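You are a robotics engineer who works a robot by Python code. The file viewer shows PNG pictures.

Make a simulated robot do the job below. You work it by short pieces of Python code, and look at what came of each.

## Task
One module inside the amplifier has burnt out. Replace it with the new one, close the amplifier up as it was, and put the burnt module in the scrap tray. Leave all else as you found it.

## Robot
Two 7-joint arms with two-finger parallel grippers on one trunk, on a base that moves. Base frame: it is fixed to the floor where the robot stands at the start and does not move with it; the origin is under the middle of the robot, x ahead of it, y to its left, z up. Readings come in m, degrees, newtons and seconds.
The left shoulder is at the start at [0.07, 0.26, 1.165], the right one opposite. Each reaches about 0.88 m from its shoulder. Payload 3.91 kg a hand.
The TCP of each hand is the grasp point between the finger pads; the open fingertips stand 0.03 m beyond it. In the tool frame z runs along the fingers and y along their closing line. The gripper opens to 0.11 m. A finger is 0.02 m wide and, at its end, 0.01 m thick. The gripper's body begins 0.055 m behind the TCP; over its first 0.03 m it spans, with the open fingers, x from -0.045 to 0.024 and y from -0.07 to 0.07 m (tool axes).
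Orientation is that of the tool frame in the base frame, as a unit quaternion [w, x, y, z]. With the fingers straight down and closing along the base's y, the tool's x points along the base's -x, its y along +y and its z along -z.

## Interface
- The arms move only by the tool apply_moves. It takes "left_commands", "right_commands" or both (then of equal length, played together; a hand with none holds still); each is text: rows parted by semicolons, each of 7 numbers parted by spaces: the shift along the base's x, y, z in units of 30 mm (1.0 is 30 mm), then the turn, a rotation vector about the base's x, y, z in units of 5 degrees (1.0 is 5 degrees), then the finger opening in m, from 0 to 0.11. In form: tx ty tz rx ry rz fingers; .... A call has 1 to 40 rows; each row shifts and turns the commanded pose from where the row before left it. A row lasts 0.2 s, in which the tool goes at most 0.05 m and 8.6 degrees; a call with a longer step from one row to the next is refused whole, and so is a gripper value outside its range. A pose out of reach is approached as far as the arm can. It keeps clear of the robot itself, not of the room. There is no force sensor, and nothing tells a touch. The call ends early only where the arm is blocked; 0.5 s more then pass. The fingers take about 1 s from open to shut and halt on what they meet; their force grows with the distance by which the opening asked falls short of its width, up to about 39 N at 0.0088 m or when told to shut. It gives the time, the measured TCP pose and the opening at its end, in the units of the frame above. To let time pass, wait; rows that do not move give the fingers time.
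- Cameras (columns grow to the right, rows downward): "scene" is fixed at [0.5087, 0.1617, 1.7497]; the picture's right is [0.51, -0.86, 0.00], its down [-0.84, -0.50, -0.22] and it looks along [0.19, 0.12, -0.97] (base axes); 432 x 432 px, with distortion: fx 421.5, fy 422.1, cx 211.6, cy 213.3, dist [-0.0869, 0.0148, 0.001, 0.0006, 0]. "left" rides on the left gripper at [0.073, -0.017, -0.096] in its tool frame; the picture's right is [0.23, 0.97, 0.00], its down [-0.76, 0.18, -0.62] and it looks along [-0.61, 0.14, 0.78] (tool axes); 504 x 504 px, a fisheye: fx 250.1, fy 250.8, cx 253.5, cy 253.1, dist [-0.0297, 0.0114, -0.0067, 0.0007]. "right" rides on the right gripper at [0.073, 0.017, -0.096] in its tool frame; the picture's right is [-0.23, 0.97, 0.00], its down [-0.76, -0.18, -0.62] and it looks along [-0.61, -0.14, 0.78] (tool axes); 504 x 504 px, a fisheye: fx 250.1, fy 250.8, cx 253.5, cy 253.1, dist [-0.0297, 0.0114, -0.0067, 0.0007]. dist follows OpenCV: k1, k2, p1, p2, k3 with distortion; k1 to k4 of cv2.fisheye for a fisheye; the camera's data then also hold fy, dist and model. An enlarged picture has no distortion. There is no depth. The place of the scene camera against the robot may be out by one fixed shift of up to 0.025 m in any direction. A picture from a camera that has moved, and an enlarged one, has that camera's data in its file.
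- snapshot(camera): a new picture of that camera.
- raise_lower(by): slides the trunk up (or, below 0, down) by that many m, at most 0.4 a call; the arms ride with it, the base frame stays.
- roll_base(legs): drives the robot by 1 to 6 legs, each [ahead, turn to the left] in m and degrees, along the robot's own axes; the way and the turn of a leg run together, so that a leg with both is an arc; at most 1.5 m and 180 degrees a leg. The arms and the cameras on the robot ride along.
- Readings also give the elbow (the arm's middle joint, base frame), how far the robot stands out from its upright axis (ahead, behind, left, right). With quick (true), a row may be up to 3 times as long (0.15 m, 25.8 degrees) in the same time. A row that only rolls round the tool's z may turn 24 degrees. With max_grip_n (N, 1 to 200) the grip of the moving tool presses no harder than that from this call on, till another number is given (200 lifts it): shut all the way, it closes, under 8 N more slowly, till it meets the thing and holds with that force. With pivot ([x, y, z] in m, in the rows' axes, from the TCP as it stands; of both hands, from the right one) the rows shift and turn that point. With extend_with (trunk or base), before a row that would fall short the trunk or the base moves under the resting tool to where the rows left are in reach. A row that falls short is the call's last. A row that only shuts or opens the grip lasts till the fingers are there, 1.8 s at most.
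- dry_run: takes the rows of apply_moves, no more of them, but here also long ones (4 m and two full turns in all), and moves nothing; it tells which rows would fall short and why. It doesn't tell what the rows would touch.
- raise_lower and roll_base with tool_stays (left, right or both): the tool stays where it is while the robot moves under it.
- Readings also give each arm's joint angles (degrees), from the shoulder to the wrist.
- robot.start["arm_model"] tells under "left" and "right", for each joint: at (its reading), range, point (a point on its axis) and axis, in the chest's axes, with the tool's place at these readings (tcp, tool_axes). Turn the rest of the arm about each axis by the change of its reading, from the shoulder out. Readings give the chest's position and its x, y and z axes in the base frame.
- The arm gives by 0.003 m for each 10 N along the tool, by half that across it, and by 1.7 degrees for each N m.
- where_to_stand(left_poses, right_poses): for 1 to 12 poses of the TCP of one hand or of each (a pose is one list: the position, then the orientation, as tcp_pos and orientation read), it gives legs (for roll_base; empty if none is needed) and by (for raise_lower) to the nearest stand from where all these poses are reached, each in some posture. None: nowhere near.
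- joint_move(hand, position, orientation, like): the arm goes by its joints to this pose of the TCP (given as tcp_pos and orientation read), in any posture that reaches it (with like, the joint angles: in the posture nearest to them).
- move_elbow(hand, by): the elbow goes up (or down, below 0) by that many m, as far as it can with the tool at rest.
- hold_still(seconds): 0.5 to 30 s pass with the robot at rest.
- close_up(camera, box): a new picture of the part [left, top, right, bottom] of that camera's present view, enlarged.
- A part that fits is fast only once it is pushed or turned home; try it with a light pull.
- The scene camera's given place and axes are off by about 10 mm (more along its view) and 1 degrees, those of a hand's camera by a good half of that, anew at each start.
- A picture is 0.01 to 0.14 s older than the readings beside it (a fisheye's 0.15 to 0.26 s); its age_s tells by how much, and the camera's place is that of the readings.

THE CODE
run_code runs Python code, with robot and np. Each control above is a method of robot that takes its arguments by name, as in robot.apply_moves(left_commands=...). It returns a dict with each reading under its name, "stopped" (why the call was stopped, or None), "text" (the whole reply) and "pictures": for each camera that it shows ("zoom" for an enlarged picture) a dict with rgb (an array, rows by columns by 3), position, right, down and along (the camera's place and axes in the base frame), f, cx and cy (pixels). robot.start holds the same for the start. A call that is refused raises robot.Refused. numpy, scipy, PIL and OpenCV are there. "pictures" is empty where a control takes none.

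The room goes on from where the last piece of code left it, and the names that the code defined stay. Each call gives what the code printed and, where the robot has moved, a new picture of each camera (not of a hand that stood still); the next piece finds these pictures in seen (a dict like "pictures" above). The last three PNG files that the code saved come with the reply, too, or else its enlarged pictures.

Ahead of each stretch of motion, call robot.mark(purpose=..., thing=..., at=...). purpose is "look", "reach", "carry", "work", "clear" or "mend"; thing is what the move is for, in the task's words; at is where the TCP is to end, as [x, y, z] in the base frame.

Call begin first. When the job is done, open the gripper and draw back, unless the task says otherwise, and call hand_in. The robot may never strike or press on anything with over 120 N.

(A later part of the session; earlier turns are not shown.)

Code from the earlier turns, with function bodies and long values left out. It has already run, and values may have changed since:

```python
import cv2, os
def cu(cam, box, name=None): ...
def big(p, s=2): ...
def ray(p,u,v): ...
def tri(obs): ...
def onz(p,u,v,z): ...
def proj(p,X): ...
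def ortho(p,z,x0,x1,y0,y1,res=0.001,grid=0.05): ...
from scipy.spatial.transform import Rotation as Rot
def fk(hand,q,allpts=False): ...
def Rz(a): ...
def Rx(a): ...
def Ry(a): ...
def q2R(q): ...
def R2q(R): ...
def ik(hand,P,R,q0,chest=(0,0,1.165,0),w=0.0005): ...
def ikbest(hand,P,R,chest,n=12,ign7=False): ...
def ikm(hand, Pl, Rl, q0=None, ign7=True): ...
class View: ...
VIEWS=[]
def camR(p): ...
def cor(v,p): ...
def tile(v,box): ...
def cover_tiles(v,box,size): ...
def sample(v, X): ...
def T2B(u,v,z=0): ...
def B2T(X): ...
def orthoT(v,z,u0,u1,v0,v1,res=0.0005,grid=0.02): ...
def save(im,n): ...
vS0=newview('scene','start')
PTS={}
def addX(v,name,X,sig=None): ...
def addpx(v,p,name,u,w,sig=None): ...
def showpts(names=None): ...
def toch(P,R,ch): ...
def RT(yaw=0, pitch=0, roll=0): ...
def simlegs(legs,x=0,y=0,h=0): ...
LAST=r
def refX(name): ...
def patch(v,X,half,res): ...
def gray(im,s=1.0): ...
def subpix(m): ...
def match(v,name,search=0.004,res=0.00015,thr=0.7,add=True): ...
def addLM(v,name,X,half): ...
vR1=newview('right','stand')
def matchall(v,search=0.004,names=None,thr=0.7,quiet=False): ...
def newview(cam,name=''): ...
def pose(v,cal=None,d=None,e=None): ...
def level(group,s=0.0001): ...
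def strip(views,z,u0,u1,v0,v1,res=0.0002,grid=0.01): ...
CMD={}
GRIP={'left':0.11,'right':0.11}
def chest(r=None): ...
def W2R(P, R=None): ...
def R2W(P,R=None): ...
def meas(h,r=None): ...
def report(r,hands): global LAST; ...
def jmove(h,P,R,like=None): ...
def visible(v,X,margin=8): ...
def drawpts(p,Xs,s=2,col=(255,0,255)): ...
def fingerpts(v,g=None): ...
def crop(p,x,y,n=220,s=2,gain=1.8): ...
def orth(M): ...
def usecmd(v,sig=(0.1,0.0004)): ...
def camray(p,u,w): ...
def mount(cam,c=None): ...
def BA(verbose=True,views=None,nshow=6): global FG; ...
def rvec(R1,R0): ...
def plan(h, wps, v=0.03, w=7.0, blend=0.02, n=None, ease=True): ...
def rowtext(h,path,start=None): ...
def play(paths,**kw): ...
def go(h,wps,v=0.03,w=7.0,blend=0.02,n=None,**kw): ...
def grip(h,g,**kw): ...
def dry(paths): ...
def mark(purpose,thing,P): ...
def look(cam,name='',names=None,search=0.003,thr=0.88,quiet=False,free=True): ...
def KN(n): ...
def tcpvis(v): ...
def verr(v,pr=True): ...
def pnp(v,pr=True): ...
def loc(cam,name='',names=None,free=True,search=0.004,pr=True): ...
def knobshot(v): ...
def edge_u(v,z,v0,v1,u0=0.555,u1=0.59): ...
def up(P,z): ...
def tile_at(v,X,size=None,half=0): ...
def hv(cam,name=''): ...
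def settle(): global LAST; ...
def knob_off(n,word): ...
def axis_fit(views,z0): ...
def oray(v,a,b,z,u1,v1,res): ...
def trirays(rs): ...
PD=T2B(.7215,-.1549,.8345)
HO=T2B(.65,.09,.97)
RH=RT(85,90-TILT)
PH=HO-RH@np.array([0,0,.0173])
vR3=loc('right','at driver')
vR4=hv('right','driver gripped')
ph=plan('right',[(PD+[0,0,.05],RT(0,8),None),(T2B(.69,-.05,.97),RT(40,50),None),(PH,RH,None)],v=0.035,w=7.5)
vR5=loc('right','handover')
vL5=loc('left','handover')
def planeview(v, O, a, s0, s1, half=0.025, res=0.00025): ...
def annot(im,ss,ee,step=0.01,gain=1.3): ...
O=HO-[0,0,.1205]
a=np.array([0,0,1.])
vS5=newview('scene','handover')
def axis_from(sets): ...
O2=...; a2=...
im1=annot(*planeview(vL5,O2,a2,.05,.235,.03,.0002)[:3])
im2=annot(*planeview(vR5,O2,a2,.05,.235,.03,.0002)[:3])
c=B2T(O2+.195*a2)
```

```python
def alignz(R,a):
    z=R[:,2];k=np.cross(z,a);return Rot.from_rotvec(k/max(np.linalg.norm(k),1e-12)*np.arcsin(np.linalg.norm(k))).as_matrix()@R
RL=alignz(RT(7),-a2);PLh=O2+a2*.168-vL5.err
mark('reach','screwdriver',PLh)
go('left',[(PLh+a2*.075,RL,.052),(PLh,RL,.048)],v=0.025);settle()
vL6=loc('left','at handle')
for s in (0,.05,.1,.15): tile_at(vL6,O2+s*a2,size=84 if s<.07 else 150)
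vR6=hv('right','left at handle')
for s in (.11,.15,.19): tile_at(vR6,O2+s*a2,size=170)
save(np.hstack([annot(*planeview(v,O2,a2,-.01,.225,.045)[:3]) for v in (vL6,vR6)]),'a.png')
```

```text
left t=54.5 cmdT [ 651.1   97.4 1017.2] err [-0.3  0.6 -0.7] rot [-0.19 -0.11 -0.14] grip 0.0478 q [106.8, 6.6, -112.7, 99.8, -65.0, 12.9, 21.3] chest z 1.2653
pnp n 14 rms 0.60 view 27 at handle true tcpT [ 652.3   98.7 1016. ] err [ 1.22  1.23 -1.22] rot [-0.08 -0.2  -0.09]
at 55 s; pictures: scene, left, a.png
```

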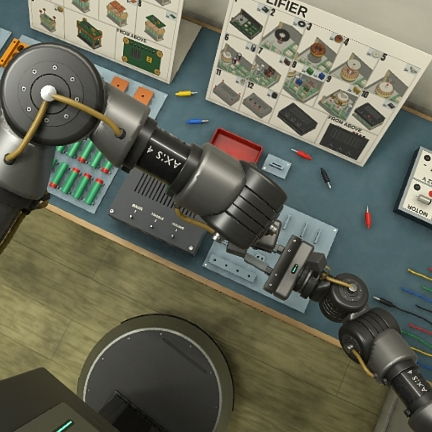

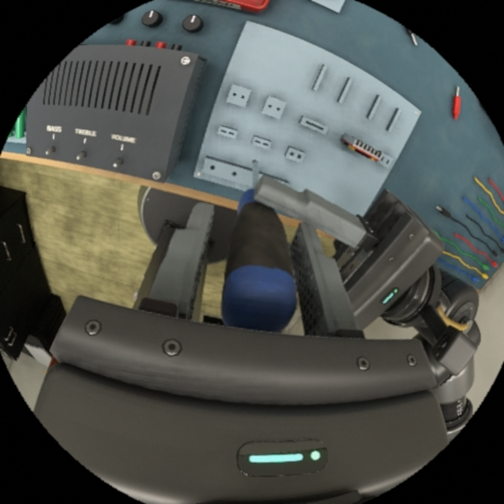

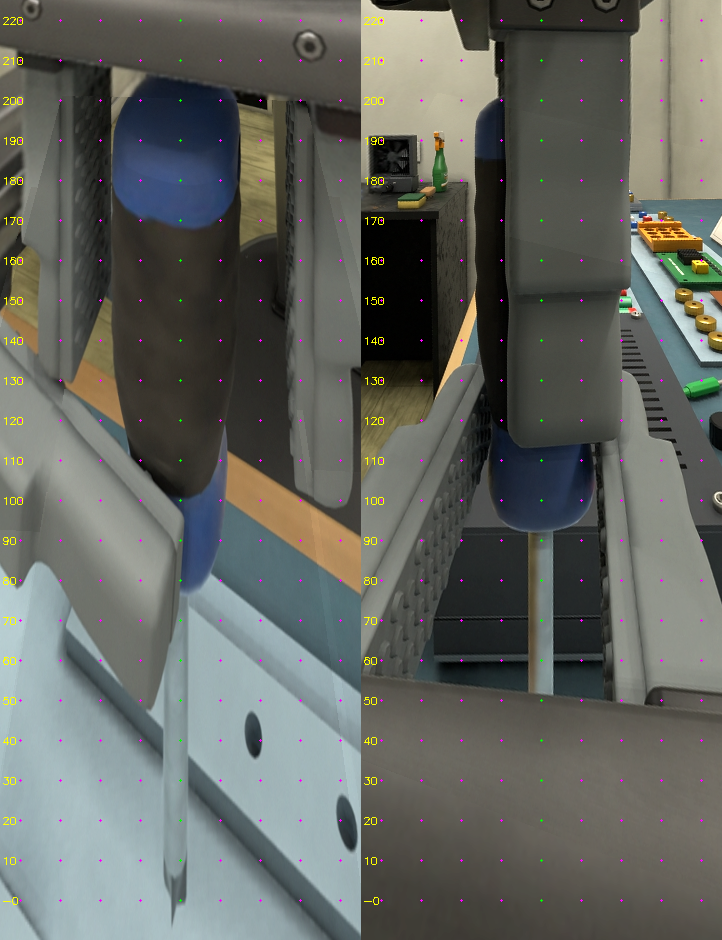

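```python
def inplane(v,O,a,X):
    R,t=pose(v);e=np.cross(O-t,a);e/=np.linalg.norm(e);n=np.cross(a,e)
    d=X-t;Y=t+d*((O-t)@n)/(d@n);return (Y-O)@a,(Y-O)@e
p,R=tcpvis(vL6)
for z in (.027,.0,-.04):
  for y in (.026,.034,.04):
    print(z,y,[np.round(np.array(inplane(vR6,O2,a2,p+R@np.array([x,y,z])))*1e3,1) for x in(-.0097,.0097)])
O3,a3=axis_from([(vL6,O2,a2,[(.185,-.0012),(.15,-.0013),(.06,-.0011),(.02,-.0012),(.005,-.0014)]),(vR5,O2,a2,[(.19,0),(.06,-.0001)])])
print('axis in left tool frame',R.T@(O3+a3*.168-p)*1e3,R.T@a3)
```

```text
0.027 0.026 [array([124.2,  -6.6]), array([126. ,  17.8])]
0.027 0.034 [array([117.4,  -5.9]), array([119.5,  20.7])]
0.027 0.04 [array([111.3,  -5.3]), array([113.8,  23.4])]
0.0 0.026 [array([158.9,  -6.7]), array([159.9,  17.6])]
0.0 0.034 [array([155.5,  -6. ]), array([156.7,  20.6])]
0.0 0.04 [array([152.5,  -5.4]), array([153.8,  23.2])]
-0.04 0.026 [array([210.3,  -6.9]), array([210. ,  17.5])]
-0.04 0.034 [array([212. ,  -6.2]), array([211.6,  20.4])]
-0.04 0.04 [array([213.4,  -5.7]), array([212.9,  23. ])]
axis in left tool frame [-1.7804  2.744  -1.3216] [ 0.0041  0.0015 -1.    ]
at 55 s; pictures: none, as the robot has not moved
```

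```python
Pn=CMD['left'][0]+R@np.array([-.0005,.0027,0])
go('left',[(Pn,None,None)],n=1)
grip('left',0.0)
HOREC=dict(left=(CMD['left'][0].copy(),CMD['left'][1].copy()),right=(CMD['right'][0].copy(),CMD['right'][1].copy()))
vL7=hv('left','both hold');
for s in (0,.05,.1,.15): tile_at(vL7,O2+s*a2,size=84 if s<.07 else 150)
PRS=T2B(.64,-.055,.97)
mark('clear','screwdriver',PRS)
grip('right',0.056)
go('right',[(PH-RH[:,2]*.05,None,.07),(PRS,RT(85,75),.11)],v=0.03);settle()
vL8=loc('left','driver in hand');vR7=loc('right','watch')
for s in (0,.05,.1,.15): tile_at(vL8,O2+s*a2,size=84 if s<.07 else 150)
for s in (0,.04,.08,.12,.16,.2): tile_at(vR7,O2+s*a2,size=84)
save(np.hstack([annot(*planeview(v,O2,a2,-.01,.225,.03)[:3]) for v in (vL7,vL8,vR7)]),'a.png')
```

```text
left t=55.6 cmdT [ 650.9   94.7 1017.3] err [-0.4  1.5 -3.2] rot [-0.08 -0.11 -0.14] grip 0.0478 q [106.7, 6.2, -112.6, 99.5, -65.1, 12.9, 21.4] chest z 1.2653
left t=56.4 cmdT [ 650.9   94.7 1017.3] err [-0.5  1.3 -0.9] rot [ 0.15 -0.22 -0.14] grip 0.029 q [106.7, 6.2, -112.6, 99.6, -65.2, 13.0, 21.5] chest z 1.2653
right t=57.2 cmdT [648.5  72.8 971.6] err [0.2 0.1 0.4] rot [ 0.01 -0.15  0.03] grip 0.0556 q [72.0, 26.2, -115.6, 88.7, 17.7, 31.6, -111.9] chest z 1.2653
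right t=59.0 cmdT [640. -55. 970.] err [-0.9 -0.2 -2.2] rot [ 0.24  0.12 -0.16] grip 0.1101 q [80.2, 39.3, -121.4, 91.2, 10.2, 39.9, -114.4] chest z 1.2653
pnp n 15 rms 0.45 view 30 driver in hand true tcpT [ 651.    95.7 1015.9] err [ 0.14  0.95 -1.35] rot [ 0.08 -0.15 -0.04]
pnp n 13 rms 0.49 view 31 watch true tcpT [640.2 -56.  969.4] err [ 0.21 -0.97 -0.58] rot [ 0.04  0.16 -0.13]
at 60 s; pictures: scene, right, left, a.png
```

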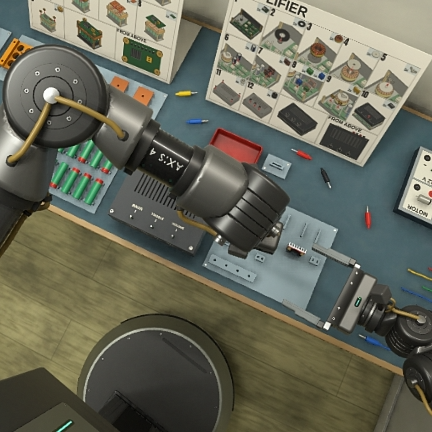

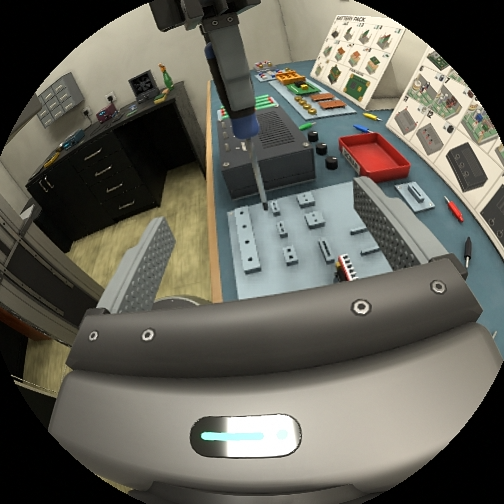

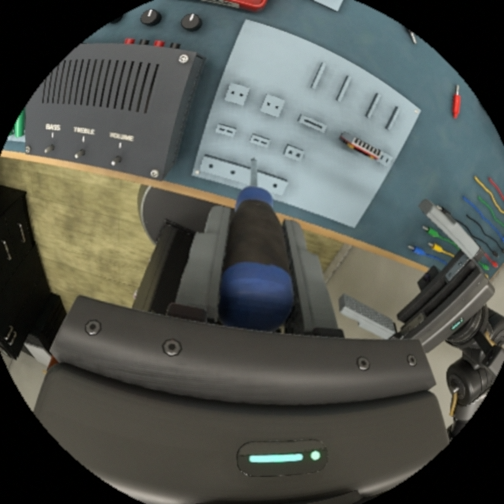

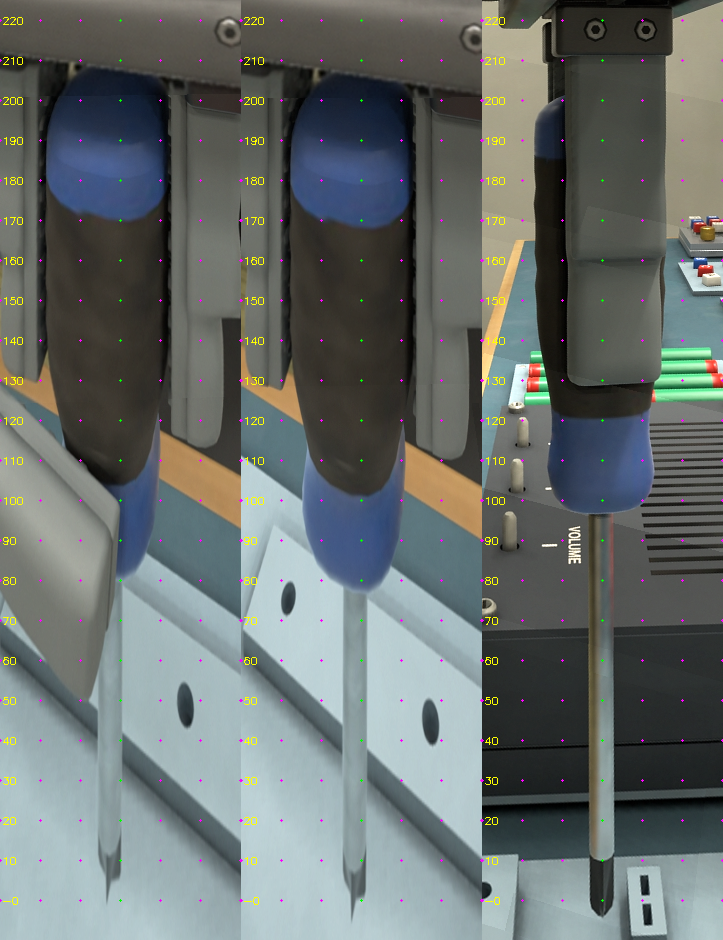

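```python
BA(nshow=8)
a_,b_=planeview(vL8,O2,a2,-.01,.02,.01,.00004),planeview(vR7,O2,a2,-.01,.02,.01,.00004)
save(np.hstack([annot(*x[:3],step=.005,gain=1.6) for x in (a_,b_)]),'a.png')
ims=[]
for v in (vS0,vR1):
  row=[]
  for n in ('LF','LR','RF','RR'):
    c=B2T(PTS[n]);row.append(orthoT(v,c[2],c[0]-.006,c[0]+.006,c[1]-.006,c[1]+.006,.00005,0)[:240,:240])
  ims.append(np.hstack(row))
save(np.vstack(ims),'b.png');showpts(['LF','LR','RF','RR','tB'])
```

```text
rms 0.25 n 300 finger [ 9.69 55.67 28.46] frms 0.34 bad []
scene [-0.06 -0.14 -1.  ] [  2.3  10.7 -14.8] sd [0.1  0.08 0.06] [1.3 1.6 1.3]
left [0.19 0.08 0.19] [-0.6 -3.9  0.9] sd [0.09 0.08 0.07] [0.2 0.5 0.7]
right [ 0.39  0.47 -0.2 ] [-4.3  6.2  4.4] sd [0.13 0.11 0.09] [0.3 0.5 0.7]
epochs {0: [0.07, -0.05, -0.12]}
 view 17 left grip kT [ 0.03 -0.02 -0.06] [1.4 0.  0.7]
 view 19 left grip kV [-0.03 -0.01 -0.04] [-0.2  0.   0.2]
 view 21 right at driver [-0.07 -0.01  0.1 ] [ 0.4 -0.4  0.4]
 view 22 left standby [-0.16  0.03 -0.01] [-0.3 -0.3  0.3]
 view 25 left handover [-0.15  0.03 -0.01] [-0.2 -0.3  0.2]
 view 27 left at handle [-0.03 -0.2  -0.11] [ 0.6  1.1 -0.8]
 view 30 left driver in hand [ 0.12 -0.13 -0.05] [-0.4  0.5 -0.9]
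 view 31 right watch [ 0.03  0.14 -0.17] [ 0.2 -0.  -0.1]
LF [609.6 378.7 870.1]
LR [731.2 379.5 870.1]
RF [610.4 187.1 870.1]
RR [732.3 187.6 870.1]
tB [641.7 333.  866.8]
at 60 s; pictures: a.png, b.png
```

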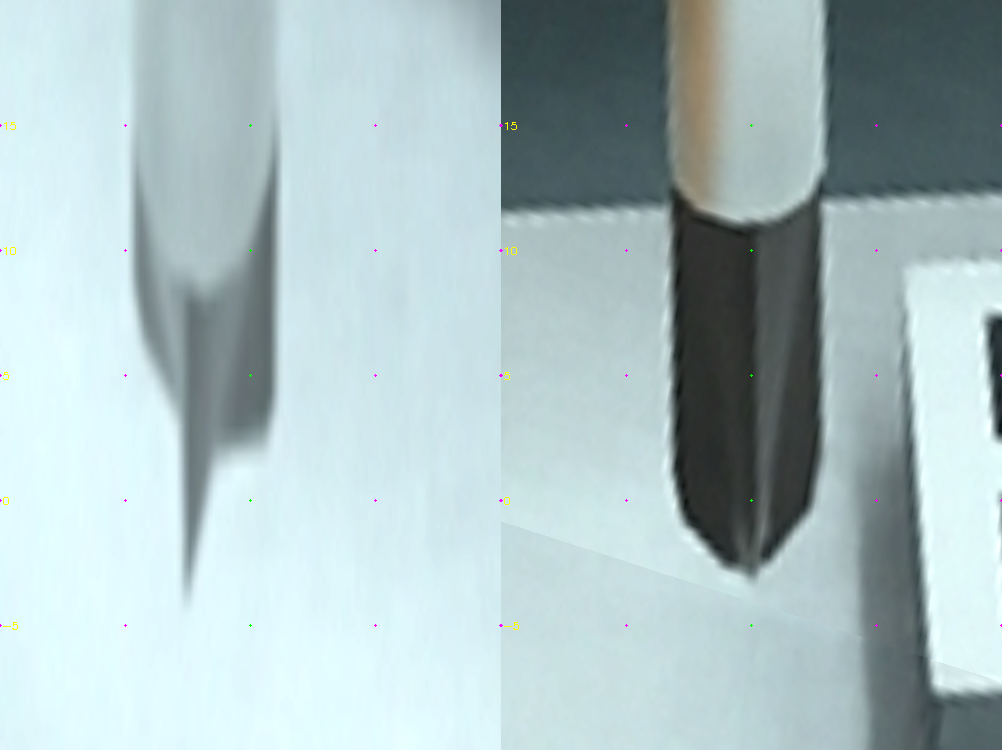

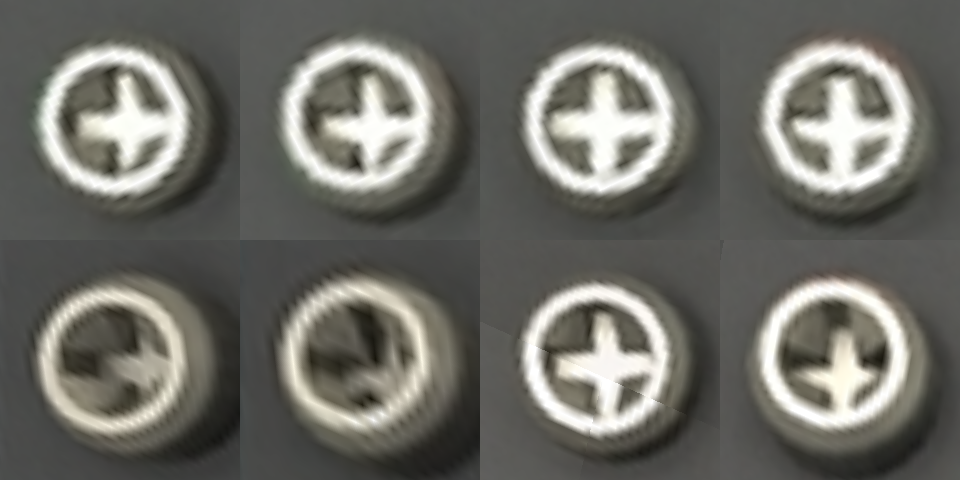

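```python
def shaftcenter(v,O,a,s0,s1,half=.007,rad=.00295):
    im,ss,ee,e=planeview(v,O,a,s0,s1,half,.00005)
    g=np.abs(np.gradient(cv2.GaussianBlur(im.astype(np.float32),(0,0),2),axis=1)).sum(2)
    g=np.minimum(g,np.percentile(g,97)).mean(0);best=(0,0,0)
    for w in range(int((rad-.0002)/.00005)*2,int((rad+.0003)/.00005)*2):
        sc=np.sqrt(g[:-w]*g[w:]);i=int(np.argmax(sc))
        if sc[i]>best[0]: best=(sc[i],(ee[i]+ee[i+w])/2,w*.00005)
    return (s0+s1)/2,best[1],best[2]
sl=[shaftcenter(vL8,O2,a2,s,s+.012) for s in (.018,.03,.045,.06)];sr=[shaftcenter(vR7,O2,a2,s,s+.012) for s in (.015,.03,.045,.06,.075)]
print(np.array(sl)*1e3,np.array(sr)*1e3)
O4,a4=axis_from([(vL8,O2,a2,[x[:2] for x in sl]+[(.15,-.0025)]),(vR7,O2,a2,[x[:2] for x in sr])])
R_,t_=pose(vR7);e=np.cross(O2-t_,a2);e/=np.linalg.norm(e);X=O2-.0025*a2
tip,_=trirays([(t_,(X-t_)/np.linalg.norm(X-t_)),(O4,a4)]);print(_)
p,R=tcpvis(vL8);TIP=R.T@(tip-p);AX=-R.T@a4;print('tip in tool',TIP*1e3,'axis',AX)
for v,off in ((vL8,-.75/2.75),(vR7,.4/2.9)):
    R_,t_=pose(v);e=np.cross(O2-t_,a2);e/=np.linalg.norm(e);n=np.cross(e,a2);n*=np.sign(n@(t_-O2))
    d=n*np.sqrt(1-off**2)+e*off;dt=R.T@d;print(v.cam,'fin azimuth table',np.degrees(np.arctan2(*B2T(d)[[1,0]])),'in tool',np.degrees(np.arctan2(dt[1],dt[0])))
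```

```text
[[24.    -1.725  5.85 ]
 [36.    -1.75   6.2  ]
 [51.    -1.75   6.   ]
 [66.    -1.65   6.   ]] [[21.    -0.275  6.15 ]
 [36.    -0.325  6.15 ]
 [51.    -0.375  6.15 ]
 [66.    -0.325  6.35 ]
 [81.    -0.225  5.95 ]]
[np.float64(0.17), np.float64(0.17)]
tip in tool [ -0.6252   0.3122 167.7259] axis [-0.0024 -0.0059  1.    ]
left fin azimuth table 3.5310415969588673 in tool 3.404778852824209
right fin azimuth table -83.70084121072036 in tool 90.65585278836396
at 60 s; pictures: none, as the robot has not moved
```

```python
FIN=2.3
def tippose(X,yaw):
    R=RT(yaw);return np.array(X)-R@TIP,R
def wp(X,yaw,g=None): return tippose(X,yaw)+(g,)
def tipcmd(): return CMD['left'][0]+CMD['left'][1]@TIP
def tipvis(v):
    p,R=tcpvis(v);return p+R@TIP
SC={n:PTS[n].copy() for n in('LF','LR','RF','RR')}
YAW=FIN-180
X=SC['RF']+[0,0,.004];t0_=tipcmd()
path=plan('left',[wp(up(t0_*.8+X*.2,.895),-45),wp(up(X,.9),-135),wp(X,YAW)],v=0.02,w=8,blend=0.03)
print(len(path));dry({'left':path})
mark('reach','front right screw',path[-1][0])
play({'left':path});settle()
v=loc('left','over RF');print('tip - screw',B2T(tipvis(v)-SC['RF'])*1e3)
def sideview(X,name='',v=None,h=.012,res=.00005):
    v=v or loc('right',name,names=RLM,pr=False);tile_at(v,X)
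    return annot(*planeview(v,np.array(X),np.array([0,0,1.]),-h,h,h,res)[:3],step=.005,gain=1.3)[:int(2*h/res)-1],v
def topview(v,X,h=.012,res=.00005):
    tile_at(v,X);c=B2T(X);n=int(2*h/res)-1;return np.clip(orthoT(v,c[2],c[0]-h,c[0]+h,c[1]-h,c[1]+h,res,0)[:n,:n]*1.3,0,255).astype(np.uint8)
RLM=['tV','tT','v3','v4','h2','h3','c1','c2','f1','f2','rl']
im,vr=sideview(SC['RF']);save(np.hstack([im,topview(v,SC['RF'])]),'a.png')
```

```text
26
every row is in reach
left t=65.1 cmdT [ 609.8  186.8 1041.9] err [-0.3  1.8 -1.8] rot [-0.   -0.11  0.06] grip 0.029 q [121.8, 12.9, -127.3, 121.7, -50.1, 12.4, -153.2] chest z 1.2639
pnp n 16 rms 0.40 view 32 over RF true tcpT [ 609.4  187.3 1040.9] err [-0.37  0.48 -0.94] rot [ 0.07 -0.05  0.21]
tip - screw [-0.2315  0.6767  3.0602]
at 66 s; pictures: scene, left, a.png
```

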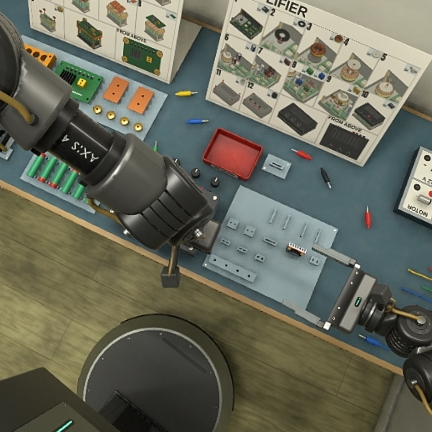

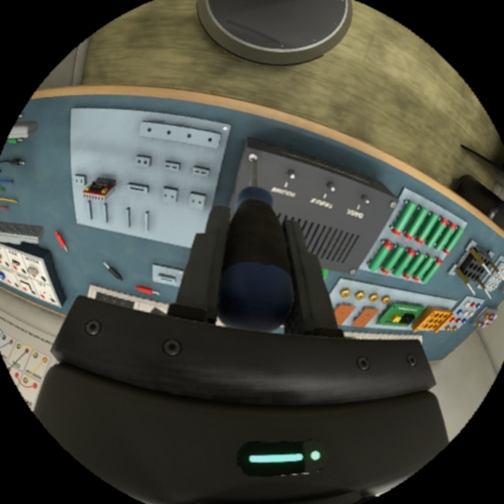

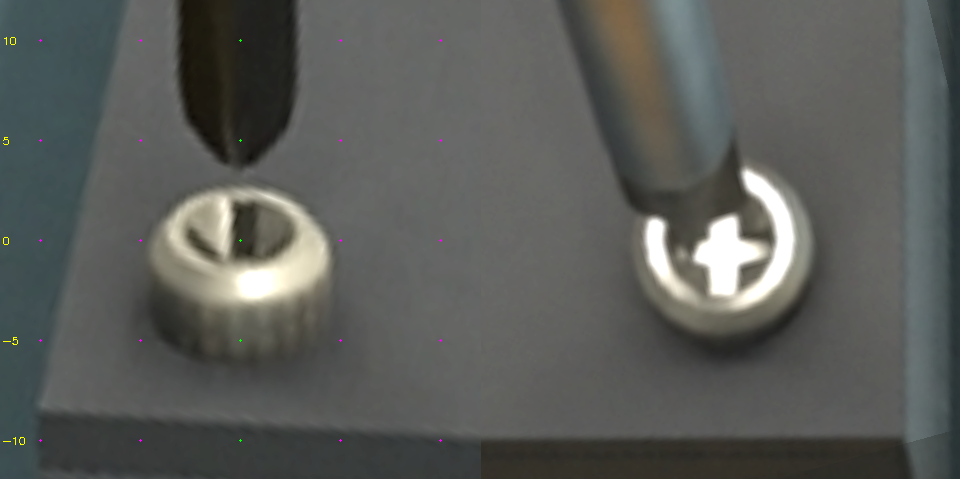

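```python
err=tipvis(v)-tipcmd()
X=SC['RF']+[0,0,-.0038]-err
P,R=tippose(X,YAW);mark('work','front right screw',P)
go('left',[(P,R,None)],n=3);settle()
v=loc('left','in RF',free=False);print('tip - screw',B2T(tipvis(v)-SC['RF'])*1e3)
im,vr=sideview(SC['RF']);save(np.hstack([im,topview(v,SC['RF'])]),'a.png')
```

```text
left t=66.4 cmdT [ 610.   186.1 1035. ] err [-1.   0.5 -0.7] rot [ 0.11 -0.12  0.06] grip 0.029 q [120.9, 12.5, -127.4, 121.4, -50.0, 11.6, -153.1] chest z 1.264
pnp n 16 rms 0.53 view 34 in RF true tcpT [ 609.2  186.1 1035. ] err [-0.8  -0.03  0.05] rot [ 0.07 -0.11  0.23]
tip - screw [-0.2363 -0.4885 -2.8095]
at 67 s; pictures: scene, left, a.png
```

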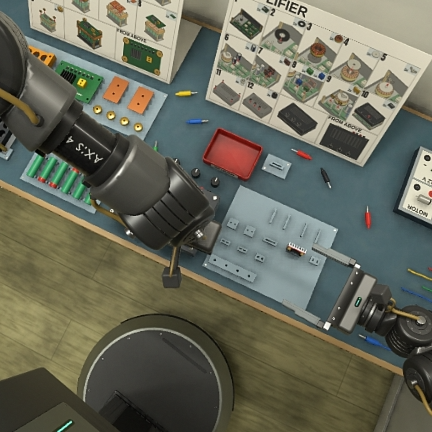

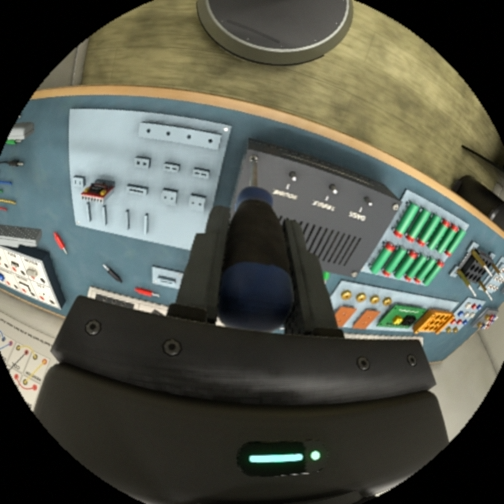

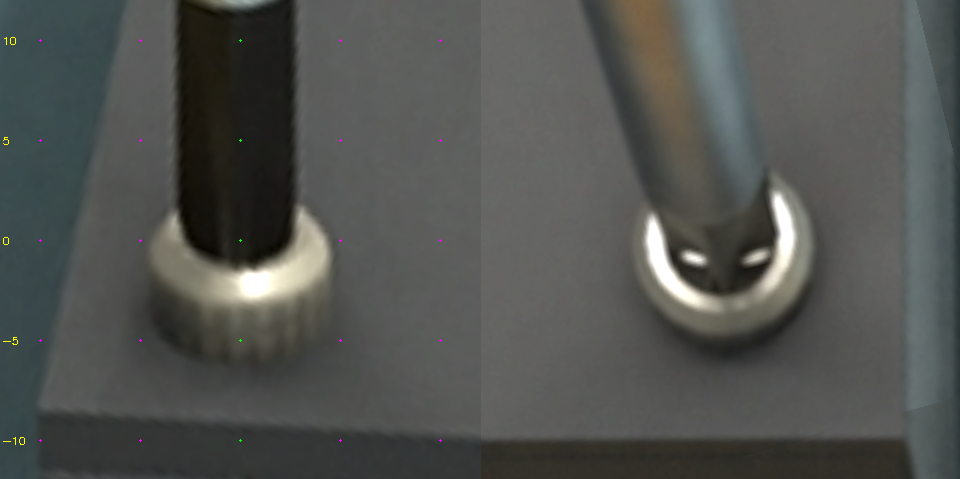

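```python
def rollpath(d,step=22.,dz=0.,P1=None):
    global YAW
    n=int(np.ceil(abs(d)/step))+1;wt=np.ones(n);wt[0]=.5;wt[-1]=.5
    if n<=2: wt[:]=1
    fr=np.cumsum(wt)/wt.sum();P,R=CMD['left'];P1=P+[0,0,dz] if P1 is None else P1
    out=[(P+(P1-P)*f,Rz(d*f)@R,GRIP['left']) for f in fr];YAW+=d;return out
im0=im
play({'left':rollpath(315)});settle()
v=loc('left','RF s1',free=False);print('tip - screw',B2T(tipvis(v)-SC['RF'])*1e3)
im,vr=sideview(SC['RF']);save(np.hstack([im,topview(v,SC['RF'])]),'a.png')
```

```text
left t=70.6 cmdT [ 610.   186.1 1035. ] err [0.1 1.7 0.5] rot [ 0.05  0.1  -0.  ] grip 0.029 q [111.7, 17.8, -113.1, 120.7, -65.8, 10.0, 159.6] chest z 1.2641
pnp n 14 rms 0.48 view 36 RF s1 true tcpT [ 609.3  186.5 1035.8] err [-0.75  0.34  0.77] rot [ 0.24 -0.04 -0.06]
tip - screw [-0.3387 -0.1743 -2.0901]
at 71 s; pictures: scene, left, a.png
```

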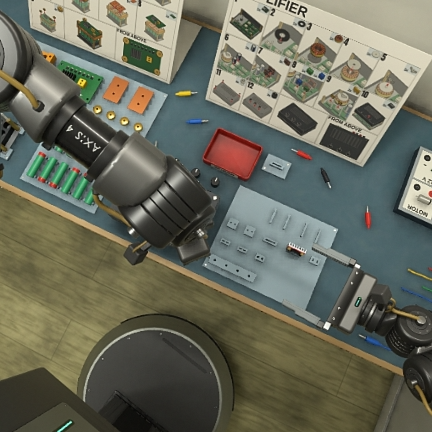

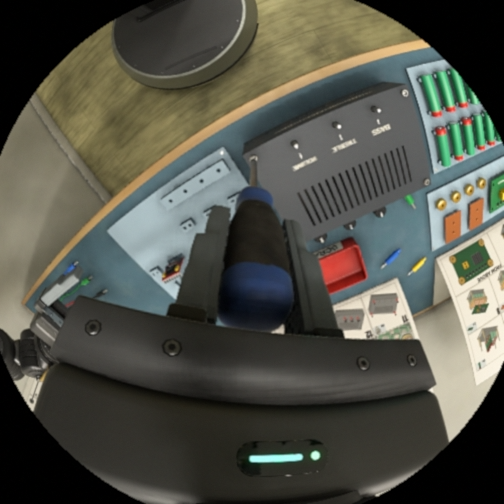

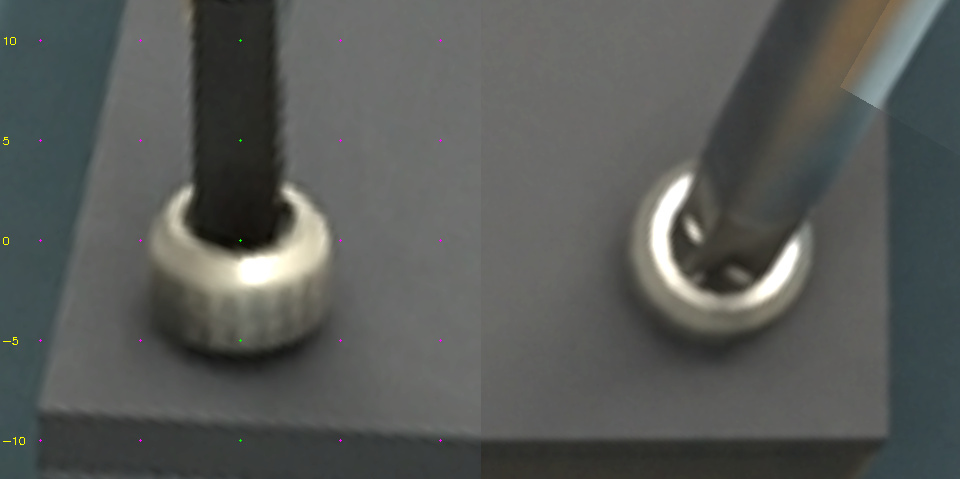

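```python
def zrows(dzs,start=None):
    P,R=start or CMD['left'];out=[]
    for d in np.cumsum(dzs): out.append((P+[0,0,d],R,GRIP['left']))
    return out
def chain(*fs):
    sv=CMD['left'];out=[]
    for f in fs:
        out+=f();CMD['left']=out[-1][:2]
    CMD['left']=sv;return out
TURN={'RF':315}
play({'left':chain(lambda:zrows([.005,.003]),lambda:rollpath(-270))});settle()
v=loc('left','RF back');print('tip - screw',B2T(tipvis(v)-SC['RF'])*1e3,YAW)
im,vr=sideview(SC['RF']);save(np.hstack([im,topview(v,SC['RF']+[0,0,.001],.006,.000025)]),'a.png')
```

```text
left t=74.8 cmdT [ 610.   186.1 1043. ] err [-0.6  1.5 -0.8] rot [0.11 0.04 0.  ] grip 0.029 q [120.5, 13.8, -125.0, 121.7, -52.5, 12.3, -108.5] chest z 1.2642
pnp n 13 rms 0.26 view 38 RF back true tcpT [ 609.5  186.5 1043.1] err [-0.54  0.37  0.11] rot [0.06 0.07 0.18]
tip - screw [-0.9277  0.198   5.2491] -132.7
at 75 s; pictures: scene, left, a.png
```

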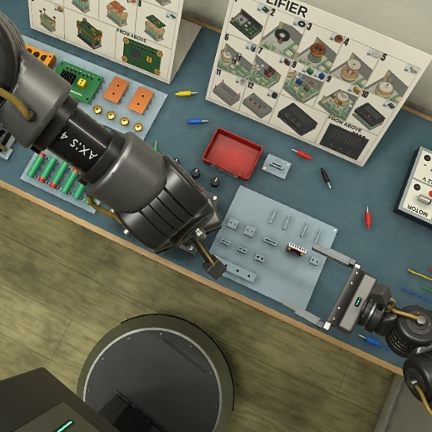

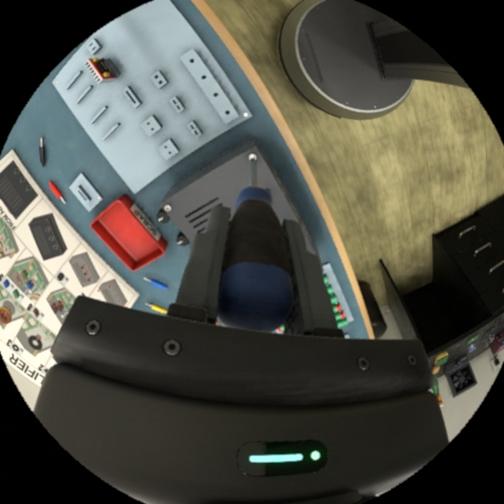

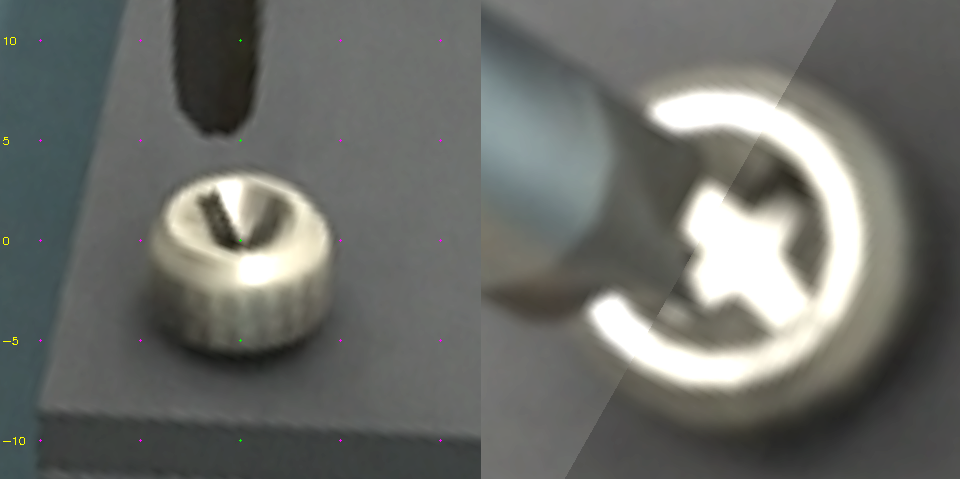

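```python
ZUP=np.array([0,0,1.])
def sidegray(v,X,s0=-.012,s1=.022,h=.009):
    im,ss,ee,e=planeview(v,np.array(X),ZUP,s0,s1,h,.0001);return cv2.GaussianBlur(cv2.cvtColor(im,cv2.COLOR_RGB2GRAY).astype(np.float32),(0,0),1.2),ss,ee
HT={}
def headtemplate(n,v):
    g,ss,ee=sidegray(v,SC[n]);k=(ss<.0)&(ss>-.0042);c=np.abs(ee)<.0056;HT[n]=(g[k][:,c],ss[k][0])
def headz(n,v):
    g,ss,ee=sidegray(v,SC[n]);T,s=HT[n];m=cv2.matchTemplate(g,T,cv2.TM_CCOEFF_NORMED);r,c,sc=subpix(m)
    return ss[0]-r*.0001-s,(c-(m.shape[1]-1)/2)*.0001,sc
vside0=VIEWS[33]
for n in SC: 
    tile_at(vr,SC[n]+[0,0,.004])
    headtemplate(n,vside0 if n=='RF' else vr)
print(headz('RF',vr))
HZ={'RF':headz('RF',vr)[0]};ERR=tipvis(v)-tipcmd();ERR[2]=0;print(B2T(ERR)*1e3)
ERR=T2B(-.0006,.0003,0)
def engage(n,depth=.0043):
    P,R=tippose(SC[n]+[0,0,HZ[n]-depth]-ERR,YAW);P0=CMD['left'][0]
    return [(np.r_[P[:2],P0[2]+(P[2]-P0[2])*f],R,GRIP['left']) for f in (.45,.85,1)]
def stroke_out(n,fw=276,back=276):
    play({'left':chain(lambda:engage(n),lambda:rollpath(fw),lambda:zrows([.005,.0035]),lambda:rollpath(-back))})
    TURN[n]+=fw-6
    vr=loc('right','side',names=RLM,pr=False);tile_at(vr,SC[n]+[0,0,.005]);z,e,sc=headz(n,vr)
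    print(n,'turned',TURN[n],'head %.2f side %.2f sc %.2f'%(z*1e3,e*1e3,sc));return z,sc,vr
def sidepic(v,X,s0=-.01,s1=.022,h=.008,res=.00007): return annot(*planeview(v,np.array(X),ZUP,s0,s1,h,res)[:3],step=.005,gain=1.3)
YAW-=6
ims=[]
for k in range(2):
    z,sc,vr=stroke_out('RF');ims.append(sidepic(vr,SC['RF']))
    if sc<.8 or not .0003<z-HZ['RF']<.0011: break
    HZ['RF']=z
save(np.hstack(ims),'a.png')
```

```text
(np.float64(0.0006582721233366583), np.float32(2.1699141e-05), 0.9308494329452515)
[-0.7416  0.5406  0.    ]
left t=82.4 cmdT [ 610.8  186.2 1042.7] err [ 0.5  0.4 -0.3] rot [-0.14  0.08  0.05] grip 0.029 q [120.5, 14.0, -124.7, 121.4, -52.8, 12.5, -114.9] chest z 1.2636
RF turned 585 head 1.22 side -0.03 sc 0.94
left t=89.6 cmdT [ 610.8  186.2 1043.3] err [-0.2  0.6  0.7] rot [-0.14  0.08  0.05] grip 0.029 q [120.2, 14.2, -124.2, 121.2, -53.3, 12.7, -114.8] chest z 1.2641
RF turned 855 head 1.84 side -0.03 sc 0.92
at 90 s; pictures: scene, left, a.png
```

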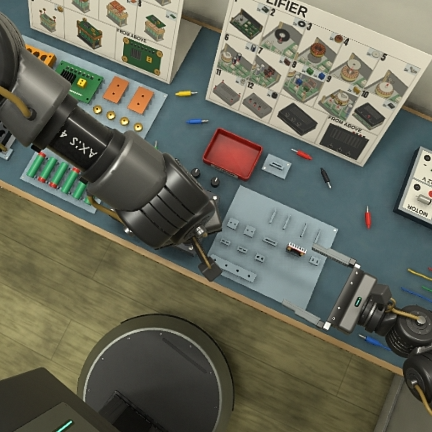

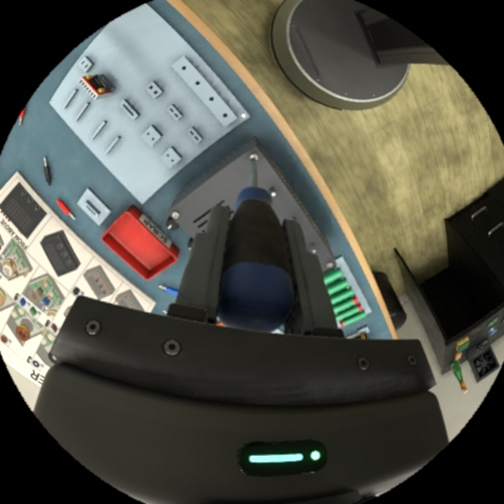

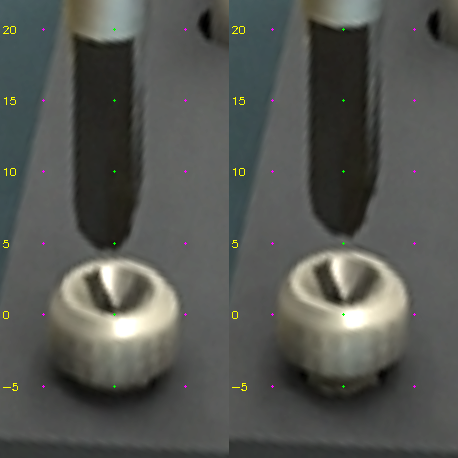

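```python
ims=[]
for k in range(4):
    z,sc,vr=stroke_out('RF');ims.append(sidepic(vr,SC['RF']))
    if sc<.8 or not .00045<z-HZ['RF']<.0008: break
    HZ['RF']=z
save(np.hstack(ims),'a.png')
```

```text
left t=96.7 cmdT [ 610.8  186.2 1043.9] err [-0.6  0.9  0. ] rot [-0.07  0.22  0.16] grip 0.029 q [120.0, 14.4, -123.9, 121.3, -53.7, 12.6, -114.9] chest z 1.2641
RF turned 1125 head 2.41 side 0.00 sc 0.92
left t=103.8 cmdT [ 610.8  186.2 1044.5] err [-0.1  0.5 -0.1] rot [0.04 0.25 0.01] grip 0.029 q [119.8, 14.4, -123.5, 121.1, -54.2, 12.9, -115.1] chest z 1.2638
RF turned 1395 head 3.03 side -0.01 sc 0.91
left t=110.9 cmdT [ 610.8  186.2 1045.1] err [-0.8 -1.1 -1.3] rot [ 0.03 -0.11  0.05] grip 0.029 q [119.9, 14.4, -123.3, 121.4, -54.4, 12.5, -114.7] chest z 1.2633
RF turned 1665 head 3.17 side 0.16 sc 0.91
at 111 s; pictures: scene, a.png
```

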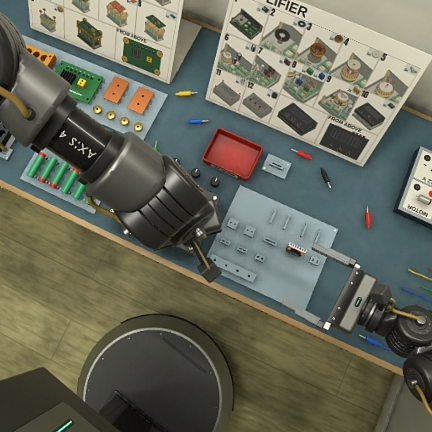

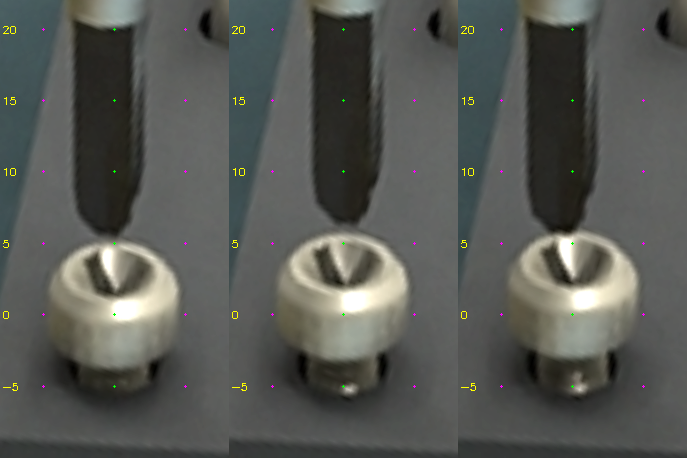

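```python
HZ['RF']=z
def q70(n):
    P,R=tippose(SC[n],0);q,m,e=ikm('left',*toch(*W2R(P,R),chest()));return q[6]
Q70={n:q70(n) for n in SC};print(Q70)
def yawpath(wps,y1,v=0.02,w=8,blend=0.015):
    # tip waypoints, yaw changing evenly from YAW to y1
    global YAW
    K=[tipcmd()]+[np.array(x) for x in wps];S=np.r_[0,np.cumsum([np.linalg.norm(b-a) for a,b in zip(K,K[1:])])]
    sv=CMD['left'];CMD['left']=(K[0],sv[1]);n=int(np.ceil(max(S[-1]/v,abs(y1-YAW)/w)))+2
    pp=plan('left',[(k,None,None) for k in K[1:]],v=v,blend=blend,n=n);CMD['left']=sv
    wt=np.minimum(1,np.minimum((np.arange(n)+1)/2.,(n-np.arange(n))/3.));fr=np.cumsum(wt)/wt.sum()
    out=[wp(p[0],YAW+(y1-YAW)*f,GRIP['left']) for p,f in zip(pp,fr)];YAW=y1;return out
def tipcheck(v,vr=None):
    p,R=tcpvis(v);O=p+R@TIP;a=-R@AX;tile_at(v,O+a*.02)
    s=[shaftcenter(v,O,a,x,x+.012)[1] for x in(.02,.05)];print('shaft in left view',np.round(np.array(s)*1e3,2))
def over(n,yaw,word,hz=0.):
    X=SC[n]+[0,0,hz+.0045]-ERR;t0_=tipcmd()
    path=yawpath([up(t0_,.895),up(X,.895),X],yaw);mark('reach',word,path[-1][0])
    play({'left':path});settle()
    v=loc('left','over '+n);e=tipvis(v)-tipcmd();print('tip - screw',B2T(tipvis(v)-SC[n])*1e3,'err',B2T(e)*1e3);tipcheck(v)
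    im,vr=sideview(SC[n]+[0,0,hz]);save(np.hstack([im,topview(v,SC[n]+[0,0,hz])]),'a.png');return v,vr,e
v,vr,e=over('RR',FIN-90,'rear right screw')
```

```text
{'LF': np.float64(2.407926123195196), 'LR': np.float64(-18.64315632748735), 'RF': np.float64(22.989790887443096), 'RR': np.float64(-1.0626626845534244)}
left t=113.5 cmdT [ 733.2  186.7 1042.3] err [-1.   0.1 -1.4] rot [0.01 0.16 0.08] grip 0.029 q [114.5, 14.4, -125.4, 94.2, -59.6, 21.7, -87.9] chest z 1.2638
pnp n 12 rms 0.43 view 45 over RR true tcpT [ 732.2  187.4 1041.6] err [-0.97  0.72 -0.7 ] rot [0.19 0.17 0.11]
tip - screw [-0.8644  0.9812  3.8028] err [-1.4644  1.2812 -0.6972]
shaft in left view [0.27 0.9 ]
at 114 s; pictures: scene, left, a.png
```

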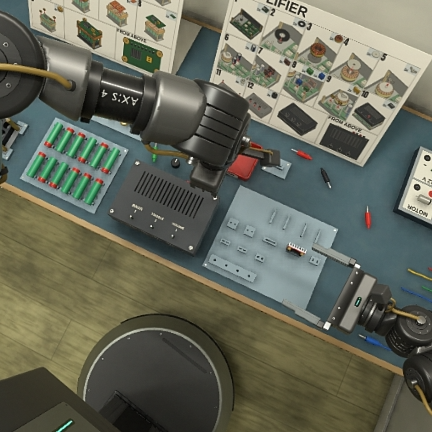

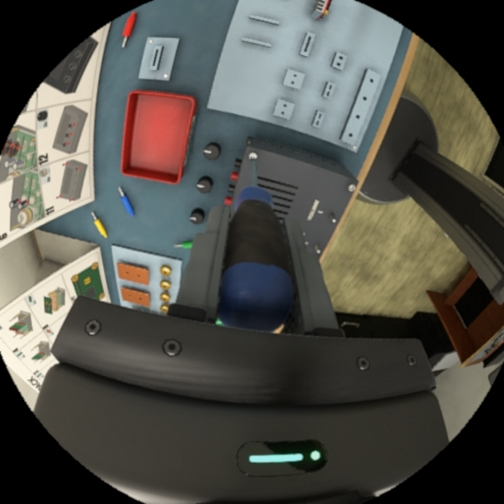

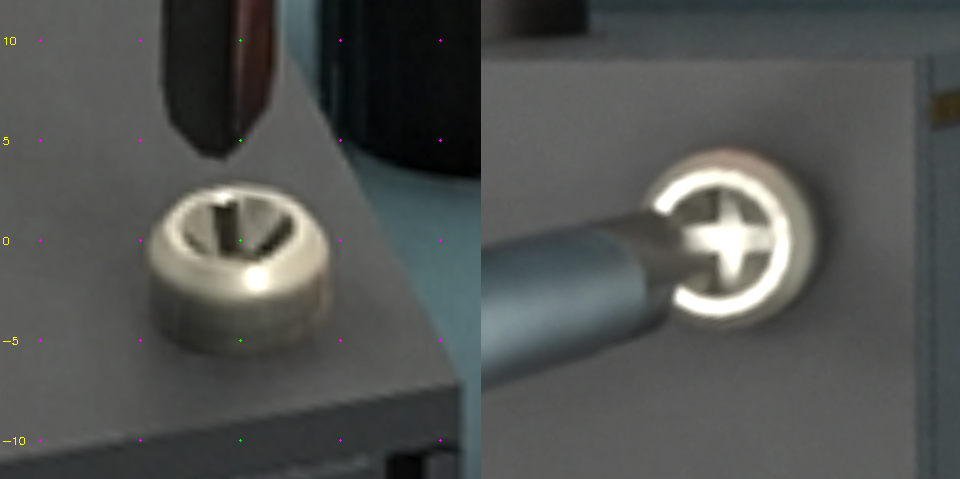

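```python
def unscrew(n,total=1500):
    HZ[n]=0.;TURN[n]=0;ims=[];hi=150-Q70[n]
    mark('work',{'RR':'rear right','LR':'rear left','LF':'front left','RF':'front right'}[n]+' screw',tippose(SC[n],YAW)[0])
    while True:
        fw=min(hi-YAW,total-TURN[n]+6);last=TURN[n]+fw-6>=total-1e-6
        fs=[lambda:engage(n),lambda:rollpath(fw),lambda:zrows([.005,.0038])]+([] if last else [lambda:rollpath(-276)])
        play({'left':chain(*fs)});TURN[n]+=fw-6
        vr=loc('right','side',names=RLM,pr=False);tile_at(vr,SC[n]+[0,0,.005]);z,e,sc=headz(n,vr);ex=min(.0032,TURN[n]/360*.0008)
        print(n,'turned %.0f'%TURN[n],'head %.2f expected %.2f side %.2f sc %.2f'%(z*1e3,ex*1e3,e*1e3,sc));ims.append(sidepic(vr,SC[n],h=.006))
        HZ[n]=ex
        if last or abs(z-ex)>.00035 or LAST['stopped']: break
    save(np.hstack(ims),'a.png');return vr
ERR=T2B(-.0011,.0009,0)
vr=unscrew('RR')
```

```text
left t=120.5 cmdT [ 733.7  186.1 1042.3] err [-1.7  0.8 -0. ] rot [ 0.05 -0.1   0.24] grip 0.029 q [114.8, 14.0, -126.2, 94.3, -58.6, 21.6, -124.7] chest z 1.2648
RR turned 233 head 0.37 expected 0.52 side 0.06 sc 0.94
left t=127.6 cmdT [ 733.3  186.  1042.9] err [-1.4 -0.8 -0.5] rot [ 0.09 -0.21 -0.01] grip 0.029 q [114.8, 14.0, -126.0, 94.3, -58.9, 21.7, -124.8] chest z 1.2644
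RR turned 503 head 0.99 expected 1.12 side 0.10 sc 0.93
left t=134.8 cmdT [ 733.3  186.  1043.5] err [-0.5  0.4 -1.2] rot [0.1  0.05 0.09] grip 0.029 q [114.8, 14.1, -126.2, 94.3, -58.8, 21.7, -124.7] chest z 1.2651
RR turned 773 head 1.50 expected 1.72 side 0.05 sc 0.91
left t=141.9 cmdT [ 733.3  186.  1044.1] err [ 1.   0.4 -0.3] rot [0.   0.   0.09] grip 0.029 q [114.8, 14.0, -126.1, 94.1, -58.9, 21.8, -124.8] chest z 1.2648
RR turned 1043 head 2.17 expected 2.32 side 0.10 sc 0.88
left t=149.1 cmdT [ 733.3  186.  1044.7] err [-0.8  1.4 -1.5] rot [0.   0.   0.09] grip 0.029 q [115.1, 14.0, -126.2, 94.1, -58.7, 22.2, -124.7] chest z 1.2639
RR turned 1313 head 2.74 expected 2.92 side 0.06 sc 0.86
left t=152.4 cmdT [ 733.3  186.  1045.3] err [-0.3  0.6 -1.2] rot [-0.04 -0.16 -0.27] grip 0.029 q [109.1, 17.1, -114.8, 92.5, -70.3, 17.3, 64.0] chest z 1.264
RR turned 1500 head 2.99 expected 3.20 side 0.41 sc 0.86
at 152 s; pictures: scene, left, a.png
```

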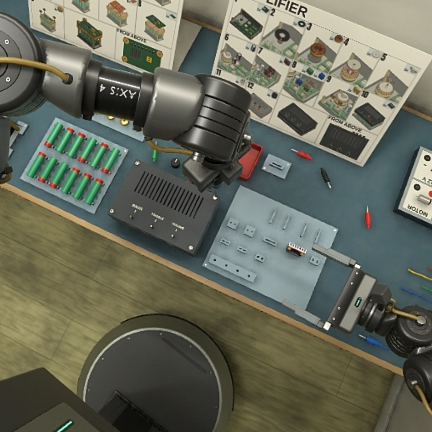

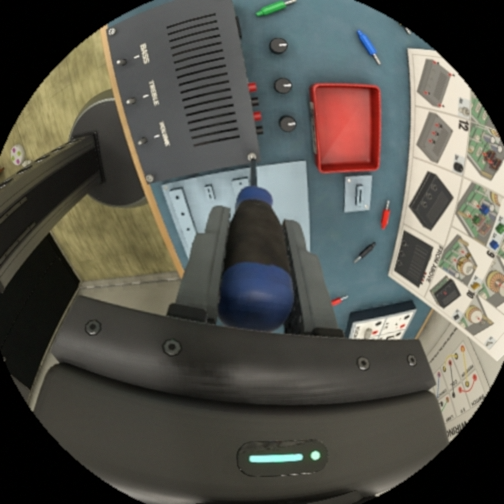

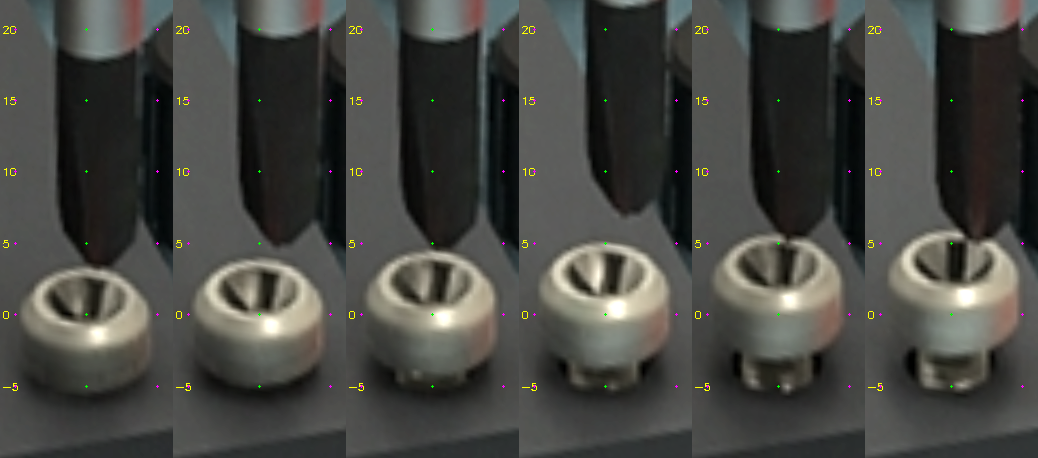

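```python
ERR=T2B(-.0004,.0005,0)
v,vr,e=over('LR',FIN-90,'rear left screw')
headtemplate('LR',vr)
```

```text
left t=157.5 cmdT [ 732.   378.4 1042.3] err [-1.8  1.5 -0.2] rot [-0.16  0.01  0.08] grip 0.029 q [118.1, 40.9, -128.5, 105.2, -66.0, 15.3, -105.6] chest z 1.2629
pnp n 8 rms 0.27 view 53 over LR true tcpT [ 731.   378.4 1042.3] err [-0.93  0.02 -0.07] rot [-0.07  0.15  0.25]
tip - screw [-0.9649 -0.6755  4.4283] err [-1.3649 -0.1755 -0.0717]
shaft in left view [0.32 0.58]
at 158 s; pictures: scene, left, a.png
```

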